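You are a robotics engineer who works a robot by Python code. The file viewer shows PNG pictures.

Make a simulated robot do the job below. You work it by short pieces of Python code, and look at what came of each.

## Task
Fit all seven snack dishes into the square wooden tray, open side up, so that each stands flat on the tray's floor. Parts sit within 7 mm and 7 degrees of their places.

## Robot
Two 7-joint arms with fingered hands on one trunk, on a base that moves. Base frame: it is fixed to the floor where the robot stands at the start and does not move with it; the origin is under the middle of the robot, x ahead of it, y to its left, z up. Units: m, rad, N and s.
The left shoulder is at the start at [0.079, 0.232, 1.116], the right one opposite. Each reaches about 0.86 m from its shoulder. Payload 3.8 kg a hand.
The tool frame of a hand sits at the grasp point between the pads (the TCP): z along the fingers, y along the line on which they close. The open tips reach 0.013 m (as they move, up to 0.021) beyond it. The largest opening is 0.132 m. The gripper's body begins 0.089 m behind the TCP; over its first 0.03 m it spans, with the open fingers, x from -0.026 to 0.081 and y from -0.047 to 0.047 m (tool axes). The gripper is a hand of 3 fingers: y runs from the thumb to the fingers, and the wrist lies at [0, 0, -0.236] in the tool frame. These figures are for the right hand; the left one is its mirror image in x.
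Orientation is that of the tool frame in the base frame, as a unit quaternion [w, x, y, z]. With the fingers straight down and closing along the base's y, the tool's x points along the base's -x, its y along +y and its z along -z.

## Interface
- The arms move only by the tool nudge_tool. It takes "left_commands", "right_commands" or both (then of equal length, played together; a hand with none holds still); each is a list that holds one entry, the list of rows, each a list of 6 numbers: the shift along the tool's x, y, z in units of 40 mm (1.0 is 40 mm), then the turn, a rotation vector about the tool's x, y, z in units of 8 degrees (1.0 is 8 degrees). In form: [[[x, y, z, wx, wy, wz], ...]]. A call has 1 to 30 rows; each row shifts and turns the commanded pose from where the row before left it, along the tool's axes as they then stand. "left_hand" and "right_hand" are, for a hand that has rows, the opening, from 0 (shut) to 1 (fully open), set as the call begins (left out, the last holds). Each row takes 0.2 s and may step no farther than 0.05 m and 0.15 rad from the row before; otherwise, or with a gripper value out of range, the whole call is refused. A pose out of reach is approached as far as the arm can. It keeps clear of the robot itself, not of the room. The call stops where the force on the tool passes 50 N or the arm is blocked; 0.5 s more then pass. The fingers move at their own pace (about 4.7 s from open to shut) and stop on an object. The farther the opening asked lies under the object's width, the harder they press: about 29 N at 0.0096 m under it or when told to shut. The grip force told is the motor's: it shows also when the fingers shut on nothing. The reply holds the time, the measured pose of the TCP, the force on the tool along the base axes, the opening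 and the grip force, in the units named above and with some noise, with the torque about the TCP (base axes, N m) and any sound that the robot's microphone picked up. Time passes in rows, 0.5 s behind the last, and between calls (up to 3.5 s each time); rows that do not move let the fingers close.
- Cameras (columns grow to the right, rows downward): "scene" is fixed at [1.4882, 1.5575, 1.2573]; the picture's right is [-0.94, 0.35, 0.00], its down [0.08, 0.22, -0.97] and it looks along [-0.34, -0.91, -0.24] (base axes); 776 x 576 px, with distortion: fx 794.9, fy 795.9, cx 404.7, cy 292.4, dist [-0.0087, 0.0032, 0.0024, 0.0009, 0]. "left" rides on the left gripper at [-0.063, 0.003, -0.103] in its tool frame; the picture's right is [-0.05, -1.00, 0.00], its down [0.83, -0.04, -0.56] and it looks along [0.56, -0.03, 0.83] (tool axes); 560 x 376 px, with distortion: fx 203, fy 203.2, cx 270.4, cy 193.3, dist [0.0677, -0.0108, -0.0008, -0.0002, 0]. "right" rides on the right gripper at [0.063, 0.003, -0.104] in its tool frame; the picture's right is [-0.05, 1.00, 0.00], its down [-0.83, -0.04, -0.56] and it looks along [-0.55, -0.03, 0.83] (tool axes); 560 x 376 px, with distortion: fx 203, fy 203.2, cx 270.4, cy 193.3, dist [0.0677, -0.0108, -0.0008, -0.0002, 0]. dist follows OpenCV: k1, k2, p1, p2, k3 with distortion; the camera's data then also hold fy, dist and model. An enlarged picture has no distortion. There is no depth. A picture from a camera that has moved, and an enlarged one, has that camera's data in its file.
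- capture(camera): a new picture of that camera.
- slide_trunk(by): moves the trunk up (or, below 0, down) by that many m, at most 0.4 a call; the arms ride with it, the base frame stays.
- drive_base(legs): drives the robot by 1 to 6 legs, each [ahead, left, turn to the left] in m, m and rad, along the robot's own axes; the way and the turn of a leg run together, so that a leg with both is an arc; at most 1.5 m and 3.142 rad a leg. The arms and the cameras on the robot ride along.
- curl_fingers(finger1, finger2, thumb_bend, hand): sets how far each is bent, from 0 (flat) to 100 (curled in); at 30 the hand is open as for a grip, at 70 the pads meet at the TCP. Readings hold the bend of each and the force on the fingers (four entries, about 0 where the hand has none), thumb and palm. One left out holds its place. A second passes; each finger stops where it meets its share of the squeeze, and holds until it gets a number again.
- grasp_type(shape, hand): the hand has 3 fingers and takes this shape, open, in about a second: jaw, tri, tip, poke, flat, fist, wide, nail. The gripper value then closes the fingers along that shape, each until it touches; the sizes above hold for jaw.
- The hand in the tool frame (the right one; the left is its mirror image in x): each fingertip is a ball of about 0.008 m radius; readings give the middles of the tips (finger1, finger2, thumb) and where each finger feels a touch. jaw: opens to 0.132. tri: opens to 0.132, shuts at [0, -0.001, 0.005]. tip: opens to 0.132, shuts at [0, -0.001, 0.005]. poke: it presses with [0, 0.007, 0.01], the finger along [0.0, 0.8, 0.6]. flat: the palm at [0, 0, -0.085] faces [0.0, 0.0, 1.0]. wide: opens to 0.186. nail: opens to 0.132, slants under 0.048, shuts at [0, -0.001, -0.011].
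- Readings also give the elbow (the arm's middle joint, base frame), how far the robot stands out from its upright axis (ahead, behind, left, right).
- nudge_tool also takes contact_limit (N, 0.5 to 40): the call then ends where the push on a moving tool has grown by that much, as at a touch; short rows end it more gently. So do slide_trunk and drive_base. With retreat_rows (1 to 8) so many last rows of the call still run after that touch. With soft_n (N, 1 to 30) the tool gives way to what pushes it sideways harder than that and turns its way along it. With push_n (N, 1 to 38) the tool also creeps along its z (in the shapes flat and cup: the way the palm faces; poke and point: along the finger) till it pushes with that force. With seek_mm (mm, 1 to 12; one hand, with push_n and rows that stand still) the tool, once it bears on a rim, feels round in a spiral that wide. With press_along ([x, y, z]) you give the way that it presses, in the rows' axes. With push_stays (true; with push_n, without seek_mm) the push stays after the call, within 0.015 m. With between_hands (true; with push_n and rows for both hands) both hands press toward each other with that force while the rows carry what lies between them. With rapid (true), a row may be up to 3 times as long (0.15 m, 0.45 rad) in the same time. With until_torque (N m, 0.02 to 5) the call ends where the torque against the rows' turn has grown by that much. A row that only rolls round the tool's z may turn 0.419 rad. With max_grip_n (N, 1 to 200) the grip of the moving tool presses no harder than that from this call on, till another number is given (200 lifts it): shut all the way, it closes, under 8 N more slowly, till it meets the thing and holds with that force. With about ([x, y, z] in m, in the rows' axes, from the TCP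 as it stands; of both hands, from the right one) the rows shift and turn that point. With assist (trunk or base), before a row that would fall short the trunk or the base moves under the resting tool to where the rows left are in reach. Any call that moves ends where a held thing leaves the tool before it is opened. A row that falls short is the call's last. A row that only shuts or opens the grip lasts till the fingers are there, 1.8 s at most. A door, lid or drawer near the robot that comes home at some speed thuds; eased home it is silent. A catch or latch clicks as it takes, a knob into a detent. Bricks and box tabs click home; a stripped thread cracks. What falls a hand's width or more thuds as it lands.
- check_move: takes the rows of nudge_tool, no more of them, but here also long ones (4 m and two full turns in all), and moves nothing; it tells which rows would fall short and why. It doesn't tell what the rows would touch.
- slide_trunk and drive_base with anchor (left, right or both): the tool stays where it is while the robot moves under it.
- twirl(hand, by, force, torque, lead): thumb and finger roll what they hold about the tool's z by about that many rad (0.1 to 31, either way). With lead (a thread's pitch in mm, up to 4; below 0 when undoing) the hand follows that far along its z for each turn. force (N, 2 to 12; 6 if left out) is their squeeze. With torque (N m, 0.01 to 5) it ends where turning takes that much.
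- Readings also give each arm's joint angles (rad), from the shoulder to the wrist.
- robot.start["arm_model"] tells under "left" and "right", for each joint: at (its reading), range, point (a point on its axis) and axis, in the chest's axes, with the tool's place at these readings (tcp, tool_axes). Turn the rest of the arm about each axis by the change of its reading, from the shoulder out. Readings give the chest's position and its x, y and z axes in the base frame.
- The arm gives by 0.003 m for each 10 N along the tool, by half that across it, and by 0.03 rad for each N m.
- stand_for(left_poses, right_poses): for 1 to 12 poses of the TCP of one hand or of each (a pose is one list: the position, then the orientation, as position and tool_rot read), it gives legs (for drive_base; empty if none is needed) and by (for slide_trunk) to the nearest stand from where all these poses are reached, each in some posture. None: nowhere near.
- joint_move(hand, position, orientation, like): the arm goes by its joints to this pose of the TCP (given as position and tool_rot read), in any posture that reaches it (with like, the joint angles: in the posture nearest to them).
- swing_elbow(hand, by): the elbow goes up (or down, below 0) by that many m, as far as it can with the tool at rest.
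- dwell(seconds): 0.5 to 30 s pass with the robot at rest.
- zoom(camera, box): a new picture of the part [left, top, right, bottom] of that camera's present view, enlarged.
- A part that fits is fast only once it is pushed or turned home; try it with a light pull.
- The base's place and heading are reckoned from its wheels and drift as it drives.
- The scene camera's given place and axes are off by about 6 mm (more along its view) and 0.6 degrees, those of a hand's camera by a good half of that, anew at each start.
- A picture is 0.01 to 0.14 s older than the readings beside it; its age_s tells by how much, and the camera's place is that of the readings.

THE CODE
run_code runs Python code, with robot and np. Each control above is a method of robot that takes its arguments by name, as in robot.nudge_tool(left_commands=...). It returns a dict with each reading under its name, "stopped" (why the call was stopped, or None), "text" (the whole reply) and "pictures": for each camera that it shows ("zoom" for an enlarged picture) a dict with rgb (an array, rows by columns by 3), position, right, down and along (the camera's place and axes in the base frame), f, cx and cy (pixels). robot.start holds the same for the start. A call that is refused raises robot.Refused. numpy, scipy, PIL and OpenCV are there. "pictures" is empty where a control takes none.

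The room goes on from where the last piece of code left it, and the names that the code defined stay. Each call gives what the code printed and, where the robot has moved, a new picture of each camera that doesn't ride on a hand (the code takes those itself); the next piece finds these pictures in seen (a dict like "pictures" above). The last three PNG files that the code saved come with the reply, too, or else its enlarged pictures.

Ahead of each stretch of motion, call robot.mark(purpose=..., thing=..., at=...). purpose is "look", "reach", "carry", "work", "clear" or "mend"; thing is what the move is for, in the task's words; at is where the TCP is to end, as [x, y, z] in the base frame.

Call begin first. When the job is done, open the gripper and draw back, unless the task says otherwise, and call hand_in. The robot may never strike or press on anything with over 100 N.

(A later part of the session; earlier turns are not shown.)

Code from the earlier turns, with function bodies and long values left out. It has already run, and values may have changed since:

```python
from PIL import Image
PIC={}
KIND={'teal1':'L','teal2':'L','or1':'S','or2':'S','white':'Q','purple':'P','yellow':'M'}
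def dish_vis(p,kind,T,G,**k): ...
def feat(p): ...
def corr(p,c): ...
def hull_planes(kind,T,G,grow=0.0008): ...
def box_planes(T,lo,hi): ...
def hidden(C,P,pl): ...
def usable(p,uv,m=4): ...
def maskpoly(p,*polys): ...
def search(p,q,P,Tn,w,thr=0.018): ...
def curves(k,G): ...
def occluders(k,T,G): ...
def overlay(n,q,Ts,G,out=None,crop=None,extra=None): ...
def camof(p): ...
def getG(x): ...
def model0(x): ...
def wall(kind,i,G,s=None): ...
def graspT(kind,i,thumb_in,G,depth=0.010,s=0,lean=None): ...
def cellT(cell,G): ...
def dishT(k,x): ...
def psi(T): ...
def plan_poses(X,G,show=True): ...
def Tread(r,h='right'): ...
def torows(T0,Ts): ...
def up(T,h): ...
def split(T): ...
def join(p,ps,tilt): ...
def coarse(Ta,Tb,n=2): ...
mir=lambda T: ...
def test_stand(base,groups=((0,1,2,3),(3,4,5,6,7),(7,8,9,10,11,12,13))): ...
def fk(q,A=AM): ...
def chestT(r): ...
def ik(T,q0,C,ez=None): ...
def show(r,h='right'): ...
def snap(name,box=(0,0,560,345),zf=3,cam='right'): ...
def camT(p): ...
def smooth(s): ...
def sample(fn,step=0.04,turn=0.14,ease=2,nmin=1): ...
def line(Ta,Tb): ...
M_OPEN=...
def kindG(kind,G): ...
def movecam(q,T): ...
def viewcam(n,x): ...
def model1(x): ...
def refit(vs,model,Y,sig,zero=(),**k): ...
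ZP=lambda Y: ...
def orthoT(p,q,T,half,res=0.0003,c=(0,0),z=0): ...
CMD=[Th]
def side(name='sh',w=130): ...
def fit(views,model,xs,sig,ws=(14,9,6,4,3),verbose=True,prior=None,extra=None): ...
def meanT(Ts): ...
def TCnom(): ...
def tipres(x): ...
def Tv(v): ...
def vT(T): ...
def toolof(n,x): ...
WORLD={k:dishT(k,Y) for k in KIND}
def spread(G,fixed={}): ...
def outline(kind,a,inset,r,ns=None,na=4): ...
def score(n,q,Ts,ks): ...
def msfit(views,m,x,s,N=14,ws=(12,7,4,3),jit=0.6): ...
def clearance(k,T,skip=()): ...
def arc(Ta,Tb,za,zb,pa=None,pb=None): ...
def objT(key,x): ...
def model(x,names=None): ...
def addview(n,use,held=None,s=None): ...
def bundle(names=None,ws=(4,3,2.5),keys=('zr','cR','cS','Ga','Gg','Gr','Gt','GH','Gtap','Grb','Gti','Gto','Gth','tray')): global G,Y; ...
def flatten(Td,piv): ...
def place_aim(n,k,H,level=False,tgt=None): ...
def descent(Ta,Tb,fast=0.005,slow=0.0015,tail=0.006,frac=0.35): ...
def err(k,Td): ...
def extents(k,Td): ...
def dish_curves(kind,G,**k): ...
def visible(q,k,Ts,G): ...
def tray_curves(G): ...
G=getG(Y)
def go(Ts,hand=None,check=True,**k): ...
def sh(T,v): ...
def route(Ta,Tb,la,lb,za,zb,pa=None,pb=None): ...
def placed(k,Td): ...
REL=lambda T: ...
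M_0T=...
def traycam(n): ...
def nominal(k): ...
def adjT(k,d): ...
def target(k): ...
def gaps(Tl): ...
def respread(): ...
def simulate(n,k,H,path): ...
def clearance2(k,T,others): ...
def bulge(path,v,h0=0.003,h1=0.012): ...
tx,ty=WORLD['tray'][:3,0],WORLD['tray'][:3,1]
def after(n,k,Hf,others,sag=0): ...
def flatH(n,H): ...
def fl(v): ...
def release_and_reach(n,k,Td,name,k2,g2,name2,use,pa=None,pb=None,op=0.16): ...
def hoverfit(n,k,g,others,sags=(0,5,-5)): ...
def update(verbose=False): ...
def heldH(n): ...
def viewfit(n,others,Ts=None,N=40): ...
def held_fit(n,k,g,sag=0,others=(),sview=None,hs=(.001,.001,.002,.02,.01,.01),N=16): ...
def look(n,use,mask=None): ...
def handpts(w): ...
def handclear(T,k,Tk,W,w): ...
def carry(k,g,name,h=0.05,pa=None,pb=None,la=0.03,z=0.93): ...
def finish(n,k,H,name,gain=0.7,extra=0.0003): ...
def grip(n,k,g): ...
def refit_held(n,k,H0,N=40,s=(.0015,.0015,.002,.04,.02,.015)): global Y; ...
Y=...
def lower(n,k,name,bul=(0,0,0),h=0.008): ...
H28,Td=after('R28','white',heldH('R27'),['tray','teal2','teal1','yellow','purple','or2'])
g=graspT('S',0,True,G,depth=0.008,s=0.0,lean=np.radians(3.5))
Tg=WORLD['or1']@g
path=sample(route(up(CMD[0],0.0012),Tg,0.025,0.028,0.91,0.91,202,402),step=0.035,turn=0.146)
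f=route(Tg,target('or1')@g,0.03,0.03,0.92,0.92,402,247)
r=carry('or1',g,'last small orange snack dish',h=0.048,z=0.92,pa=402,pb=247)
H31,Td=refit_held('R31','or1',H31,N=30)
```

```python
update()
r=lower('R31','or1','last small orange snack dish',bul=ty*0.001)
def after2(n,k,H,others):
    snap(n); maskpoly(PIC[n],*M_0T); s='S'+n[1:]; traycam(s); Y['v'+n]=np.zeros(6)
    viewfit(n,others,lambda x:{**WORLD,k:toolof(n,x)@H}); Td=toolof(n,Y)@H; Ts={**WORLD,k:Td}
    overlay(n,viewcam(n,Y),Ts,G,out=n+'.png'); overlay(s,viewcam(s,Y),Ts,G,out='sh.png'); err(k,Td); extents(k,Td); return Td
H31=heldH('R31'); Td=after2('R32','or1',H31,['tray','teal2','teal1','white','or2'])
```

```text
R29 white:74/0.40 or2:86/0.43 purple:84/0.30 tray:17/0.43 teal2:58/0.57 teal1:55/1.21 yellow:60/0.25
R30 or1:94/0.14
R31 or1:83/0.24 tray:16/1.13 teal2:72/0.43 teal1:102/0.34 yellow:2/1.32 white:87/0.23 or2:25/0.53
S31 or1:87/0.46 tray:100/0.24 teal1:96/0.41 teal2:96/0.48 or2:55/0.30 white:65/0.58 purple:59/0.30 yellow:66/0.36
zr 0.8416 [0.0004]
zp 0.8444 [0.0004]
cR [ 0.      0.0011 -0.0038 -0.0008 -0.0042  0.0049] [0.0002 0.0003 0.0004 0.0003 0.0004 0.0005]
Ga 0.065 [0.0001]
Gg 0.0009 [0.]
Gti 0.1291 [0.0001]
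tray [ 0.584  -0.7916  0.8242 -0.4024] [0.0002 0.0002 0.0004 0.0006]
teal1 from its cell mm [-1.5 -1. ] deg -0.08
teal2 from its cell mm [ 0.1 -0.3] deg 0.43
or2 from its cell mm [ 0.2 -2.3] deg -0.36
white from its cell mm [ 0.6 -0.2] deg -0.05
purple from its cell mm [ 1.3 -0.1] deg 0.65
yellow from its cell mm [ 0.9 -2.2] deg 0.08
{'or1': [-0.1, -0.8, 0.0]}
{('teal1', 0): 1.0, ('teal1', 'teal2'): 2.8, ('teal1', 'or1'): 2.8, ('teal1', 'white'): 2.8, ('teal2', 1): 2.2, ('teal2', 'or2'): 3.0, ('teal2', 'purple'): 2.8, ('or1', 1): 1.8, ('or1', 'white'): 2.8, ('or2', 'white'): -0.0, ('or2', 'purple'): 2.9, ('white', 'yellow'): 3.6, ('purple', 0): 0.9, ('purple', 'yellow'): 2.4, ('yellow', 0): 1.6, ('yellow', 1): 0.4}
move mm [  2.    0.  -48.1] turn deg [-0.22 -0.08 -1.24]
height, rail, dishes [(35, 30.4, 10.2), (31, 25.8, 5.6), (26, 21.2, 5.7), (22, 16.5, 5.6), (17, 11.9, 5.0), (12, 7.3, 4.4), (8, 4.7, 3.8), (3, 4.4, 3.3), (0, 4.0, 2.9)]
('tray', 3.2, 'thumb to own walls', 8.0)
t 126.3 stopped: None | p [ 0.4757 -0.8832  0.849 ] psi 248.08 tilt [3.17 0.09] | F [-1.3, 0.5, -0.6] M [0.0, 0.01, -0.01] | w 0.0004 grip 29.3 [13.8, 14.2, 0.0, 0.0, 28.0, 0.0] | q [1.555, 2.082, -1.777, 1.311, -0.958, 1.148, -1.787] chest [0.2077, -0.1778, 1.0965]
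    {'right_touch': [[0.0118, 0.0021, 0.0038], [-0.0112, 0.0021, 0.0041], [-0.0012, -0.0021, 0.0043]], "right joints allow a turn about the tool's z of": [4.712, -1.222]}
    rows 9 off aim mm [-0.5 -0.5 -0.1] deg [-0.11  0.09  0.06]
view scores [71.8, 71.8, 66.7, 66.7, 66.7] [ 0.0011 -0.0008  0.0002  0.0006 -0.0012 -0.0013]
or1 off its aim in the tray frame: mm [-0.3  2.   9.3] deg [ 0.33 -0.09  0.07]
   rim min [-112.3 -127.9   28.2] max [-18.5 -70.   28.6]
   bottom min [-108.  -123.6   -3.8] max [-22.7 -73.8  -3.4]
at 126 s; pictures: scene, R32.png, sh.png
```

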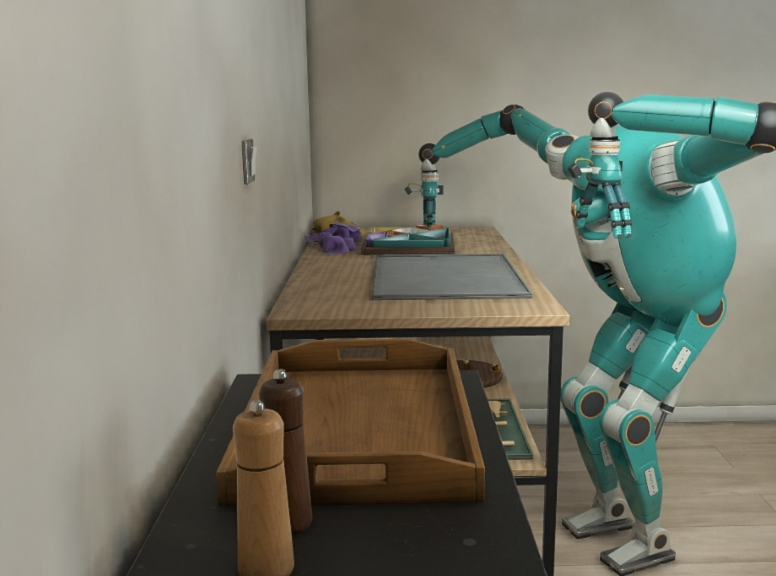

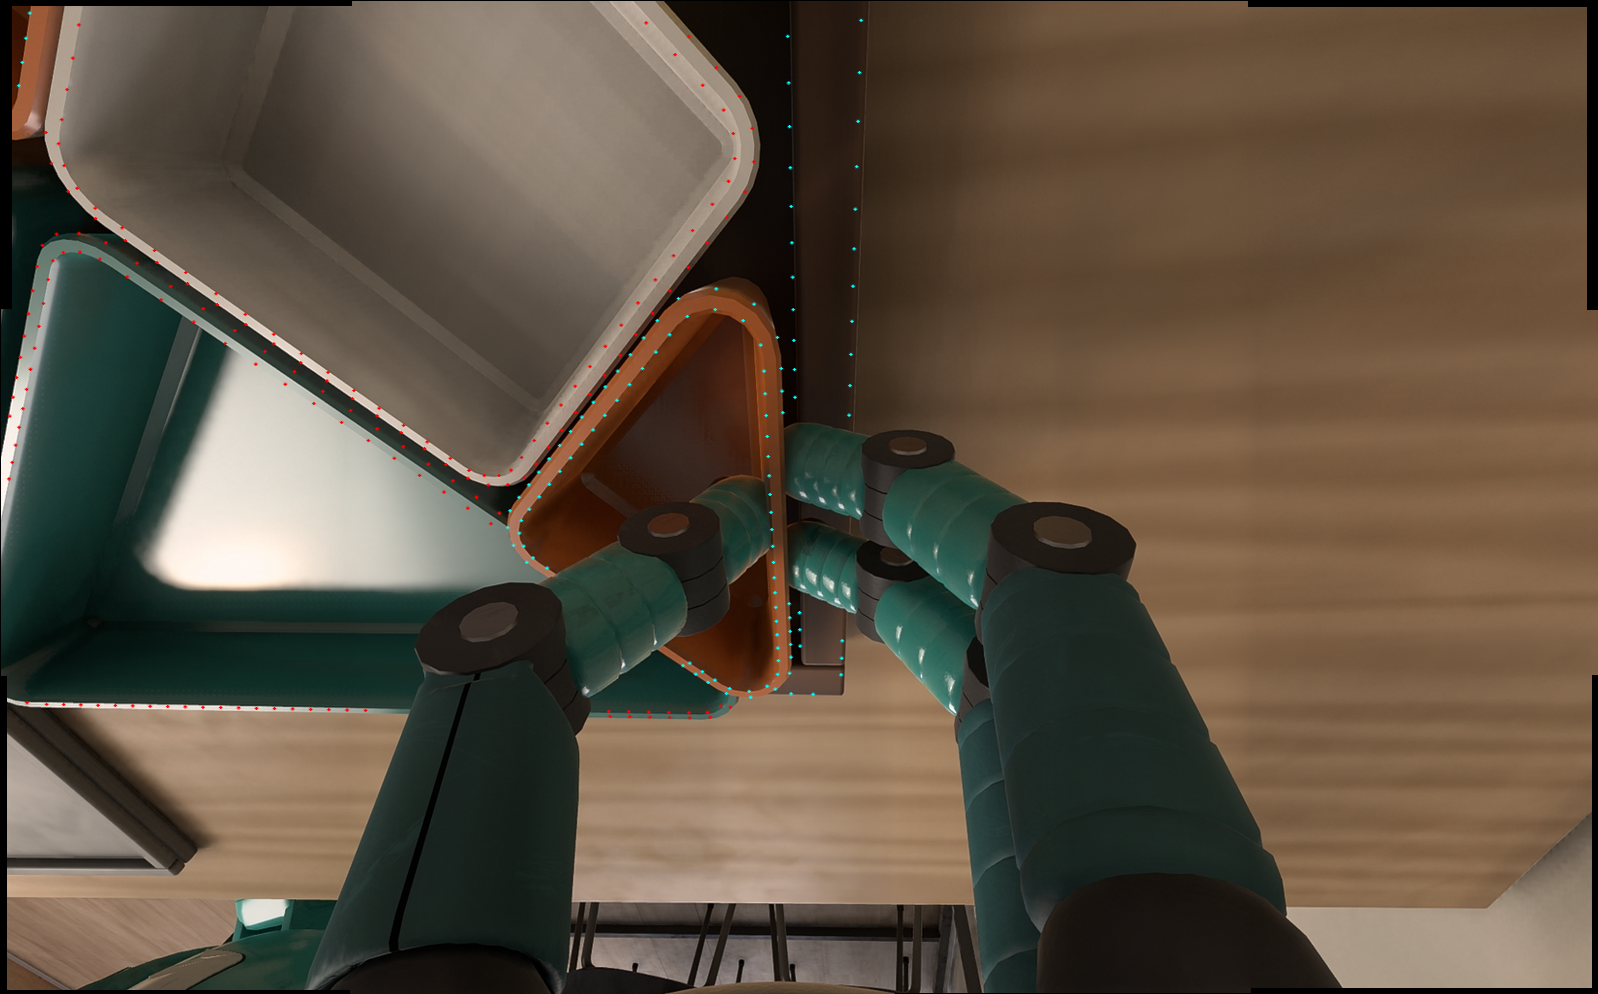

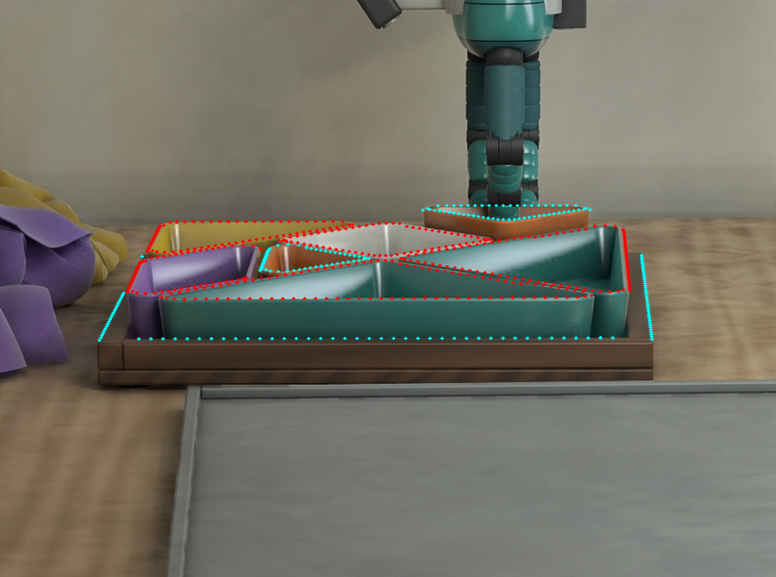

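```python
r=finish('R32','or1',H31,'last small orange snack dish',gain=0.7)
Td=after2('R33','or1',H31,['tray','teal2','teal1','white','or2'])
e=vT(np.linalg.inv(target('or1'))@Td); assert np.linalg.norm(e[:3])<0.002 and np.linalg.norm(e[3:])<0.025
placed('or1',Td)
Te=join([0.44,-0.85,1.0],np.radians(135),np.zeros(3)); rel=REL(CMD[0])
path=sample(route(rel[-1],Te,0.035,0.0001,0.95,1.0),step=0.03,turn=0.14)
c=robot.check_move(right_commands=[torows(CMD[0],path)])['text'].split('\n')[0]; print(len(path),c); assert 'every row' in c
robot.mark(purpose='clear',thing='last small orange snack dish',at=fl(Te[:3,3]))
r=go(rel,hand=0.125); assert r['right_width']>0.012
r=go(path,hand=1.0)
snap('R34',zf=4); traycam('S34'); Image.fromarray(PIC['S34']['rgb']).save('sh.png')
```

```text
move mm [-0.5 -2.  -9.3] turn deg [-0.08 -0.02  0.07]
t 128.1 stopped: None | p [ 0.4764 -0.8843  0.8409] psi 248.08 tilt [3.17 0.09] | F [1.3, 1.4, 2.2] M [0.0, 0.0, 0.03] | w 0.0003 grip 29.3 [13.7, 14.1, 0.0, 0.0, 29.0, 0.0] | q [1.543, 2.065, -1.799, 1.295, -0.934, 1.121, -1.805] chest [0.2076, -0.1774, 1.0966]
    {'right_touch': [[0.0123, 0.0022, 0.0042], [-0.0113, 0.0023, 0.0042], [0.0001, -0.0026, 0.0038]], "right joints allow a turn about the tool's z of": [4.712, -1.222]}
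    rows 5 off aim mm [ 0.6 -0.3  1.4] deg [-0.03  0.11 -0.01]
view scores [64.1, 64.1, 64.0, 64.0, 61.9] [-0.0001  0.0004  0.0009  0.0005  0.0008  0.002 ]
or1 off its aim in the tray frame: mm [ 0.4  1.  -0.7] deg [ 0.14 -0.15  0.1 ]
   rim min [-111.5 -128.9   18.1] max [-17.8 -70.9  18.4]
   bottom min [-107.2 -124.7  -13.9] max [-21.9 -74.9 -13.6]
18 every row is in reach
t 129.7 stopped: None | p [ 0.4761 -0.8827  0.8403] psi 248.21 tilt [3.17 0.09] | F [0.3, 0.1, -1.1] M [-0.02, -0.03, 0.01] | w 0.0172 grip 0.1 [0.1, 0.1, 0.1, 0.0, 0.0, 0.1] | q [1.543, 2.068, -1.796, 1.302, -0.939, 1.121, -1.801] chest [0.2077, -0.1777, 1.0965]
    {"right joints allow a turn about the tool's z of": [4.712, -1.222]}
    rows 3 off aim mm [ 0.3  1.3 -0.4] deg [-0.03  0.11 -0.14]
t 133.7 stopped: None | p [ 0.4396 -0.8489  1.0004] psi 135.03 tilt [ 0.3  -0.12] | F [-0.4, 0.4, 0.6] M [0.04, -0.01, -0.01] | w 0.1321 grip 0.1 [0.0, 0.0, 0.1, 0.1, 0.0, 0.0] | q [1.398, 2.36, -1.3, 1.503, -1.038, 1.463, 0.314] chest [0.2075, -0.1777, 1.097]
    {"right joints allow a turn about the tool's z of": [3.142, -3.316]}
    rows 18 off aim mm [-0.4  1.1  0.4] deg [ 0.3  -0.12 -0.03]
at 134 s; pictures: scene, R33.png, sh.png
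```

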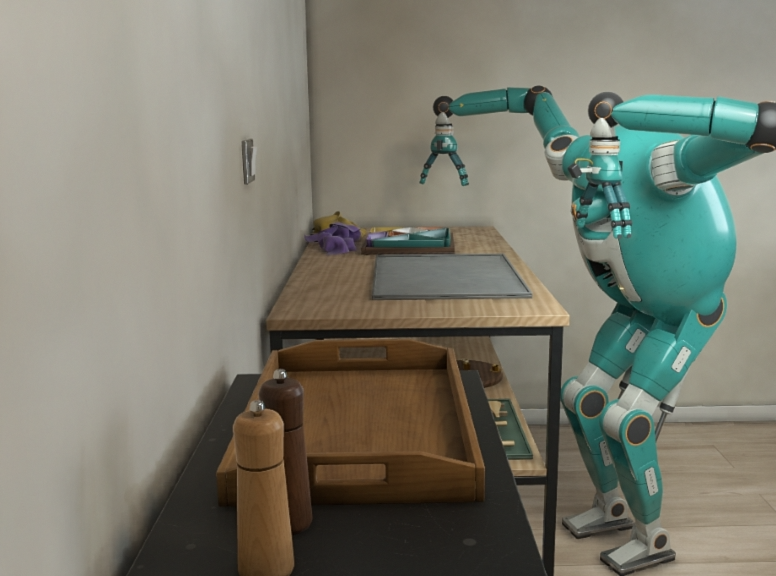

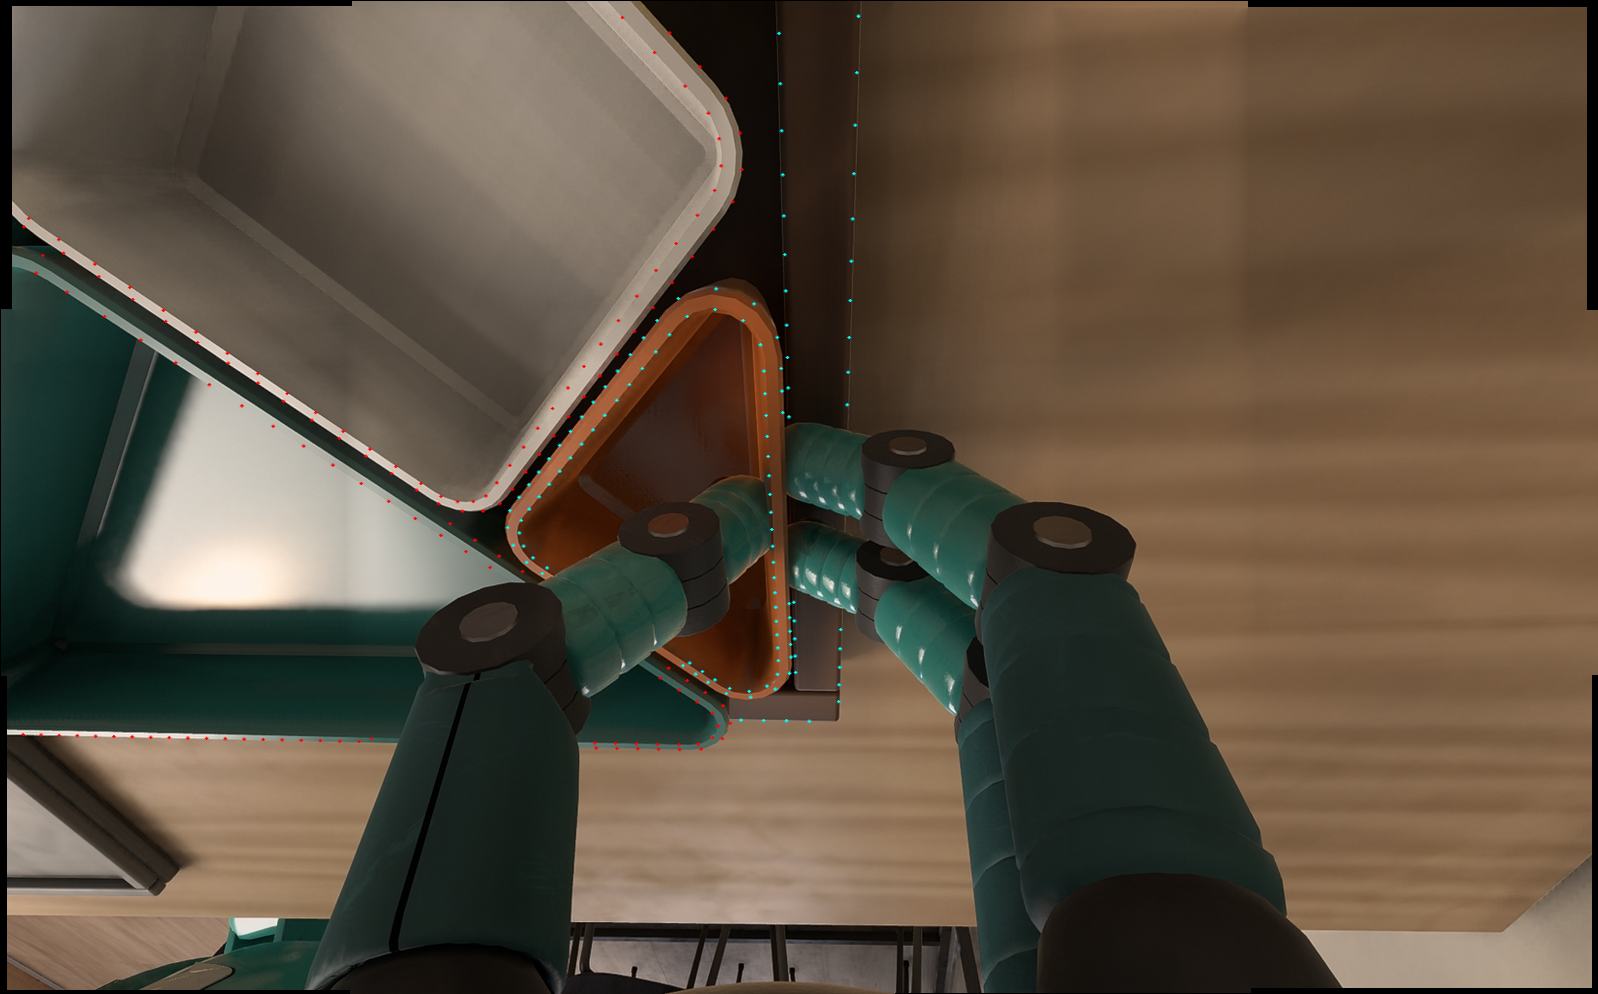

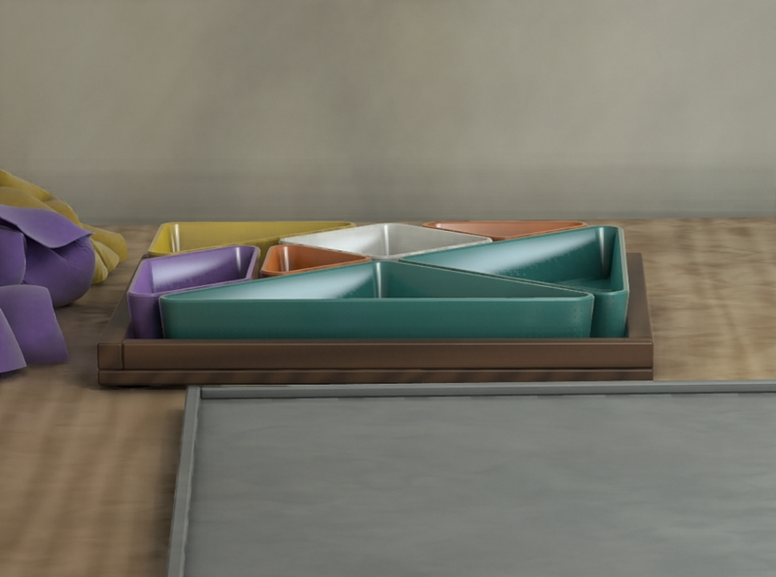

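```python
snap('R35'); maskpoly(PIC['R35'],*M_OPEN); addview('R35',list(KIND)+['tray']); viewfit('R35',list(KIND)+['tray'])
x=dict(Y)
for k in KIND: x['f'+k]=np.zeros(6)
def mf(x):
    Ts={k:WORLD[k]@Tv(x['f'+k]) for k in KIND}; Ts['tray']=WORLD['tray']
    return G,{n:(viewcam(n,x),Ts) for n in('R35','S34')}
x=fit({'R35':list(KIND)+['tray'],'S34':list(KIND)+['tray']},mf,x,{'f'+k:[.003]*3+[.03]*3 for k in KIND},ws=(4,3,2.5))
V=mf(x)[1]; Ti=np.linalg.inv(WORLD['tray'])
for k in KIND:
    a,b=Ti@V['R35'][1][k],nominal(k); print(k,'off mm',((a[:3,3]-b[:3,3])*1000).round(1),'turn %.1f tilt %.1f deg'%(np.degrees(vT(np.linalg.inv(b)@a)[5]),np.degrees(np.arccos(min(1,a[2,2])))))
overlay('R35',*V['R35'],G,out='R35.png'); overlay('S34',*V['S34'],G,out='sh.png')
```

```text
view scores [267.1, 267.1, 267.1, 267.1, 267.1] [ 0.     -0.0002  0.001  -0.0008 -0.0005 -0.    ]
R35 teal1:104/0.18 teal2:97/0.22 or1:77/0.37 or2:56/0.17 white:68/0.14 purple:78/0.13 yellow:46/0.32 tray:32/0.23
S34 teal1:97/0.26 teal2:95/0.24 or1:24/0.11 or2:56/0.24 white:52/0.50 purple:59/0.23 yellow:48/0.17 tray:102/0.27
teal1 off mm [-1.5 -1.1 -0.3] turn -0.1 tilt 0.4 deg
teal2 off mm [-0.1 -0.4 -0.6] turn 0.3 tilt 0.2 deg
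or1 off mm [ 0.6  0.5 -0.6] turn -0.5 tilt 1.4 deg
or2 off mm [-0.2 -2.5  0.1] turn -0.4 tilt 0.4 deg
white off mm [ 0.6 -0.3 -0.1] turn -0.0 tilt 0.4 deg
purple off mm [ 1.2 -0.1 -0.2] turn 0.6 tilt 0.2 deg
yellow off mm [ 1.2 -2.4 -0.8] turn 0.1 tilt 0.2 deg
at 134 s; pictures: R35.png, sh.png
```

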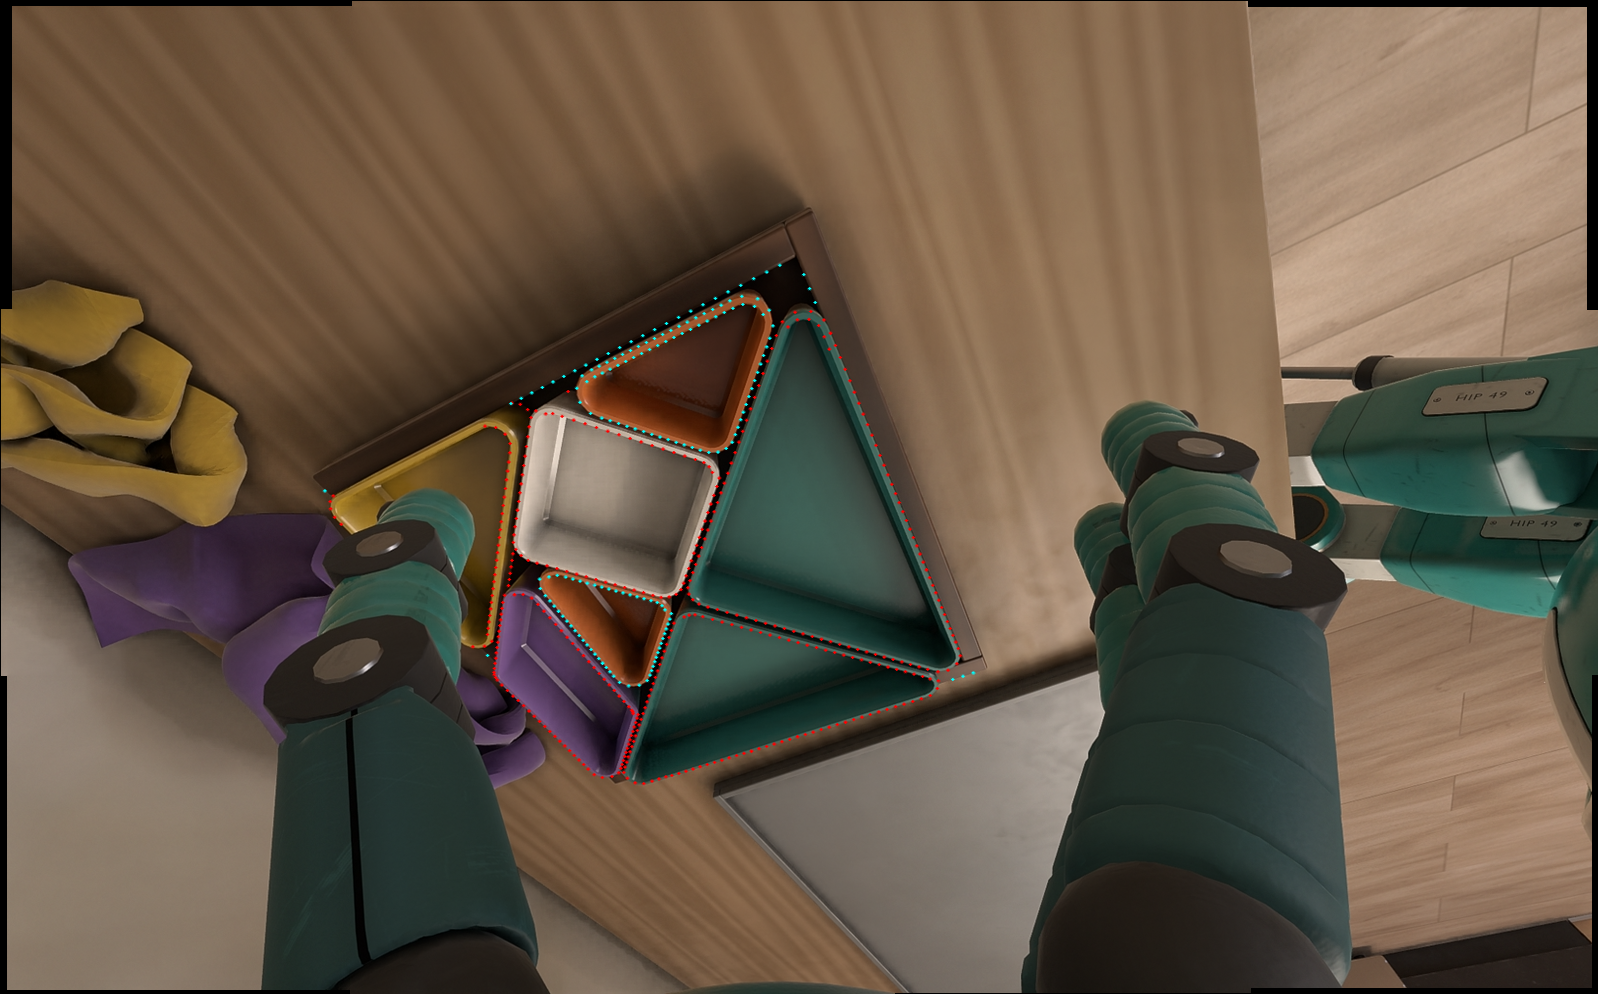

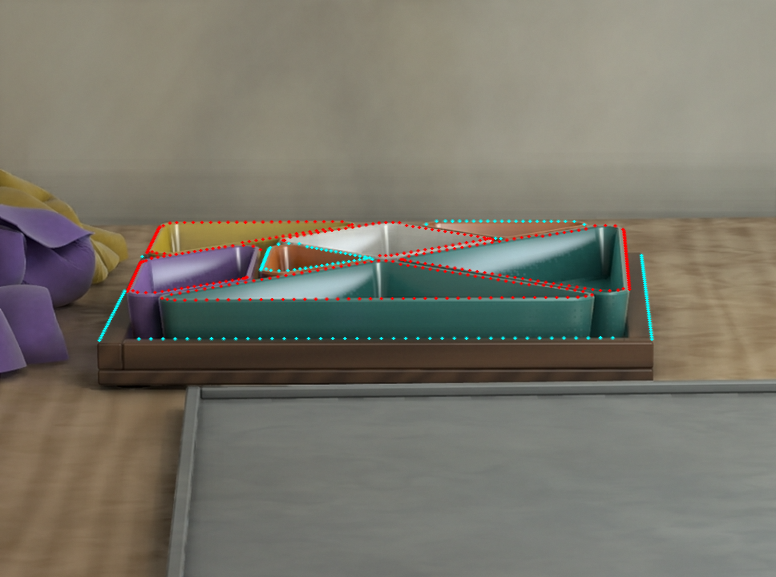

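Request:
hand_in()

```text
Handed in.
```

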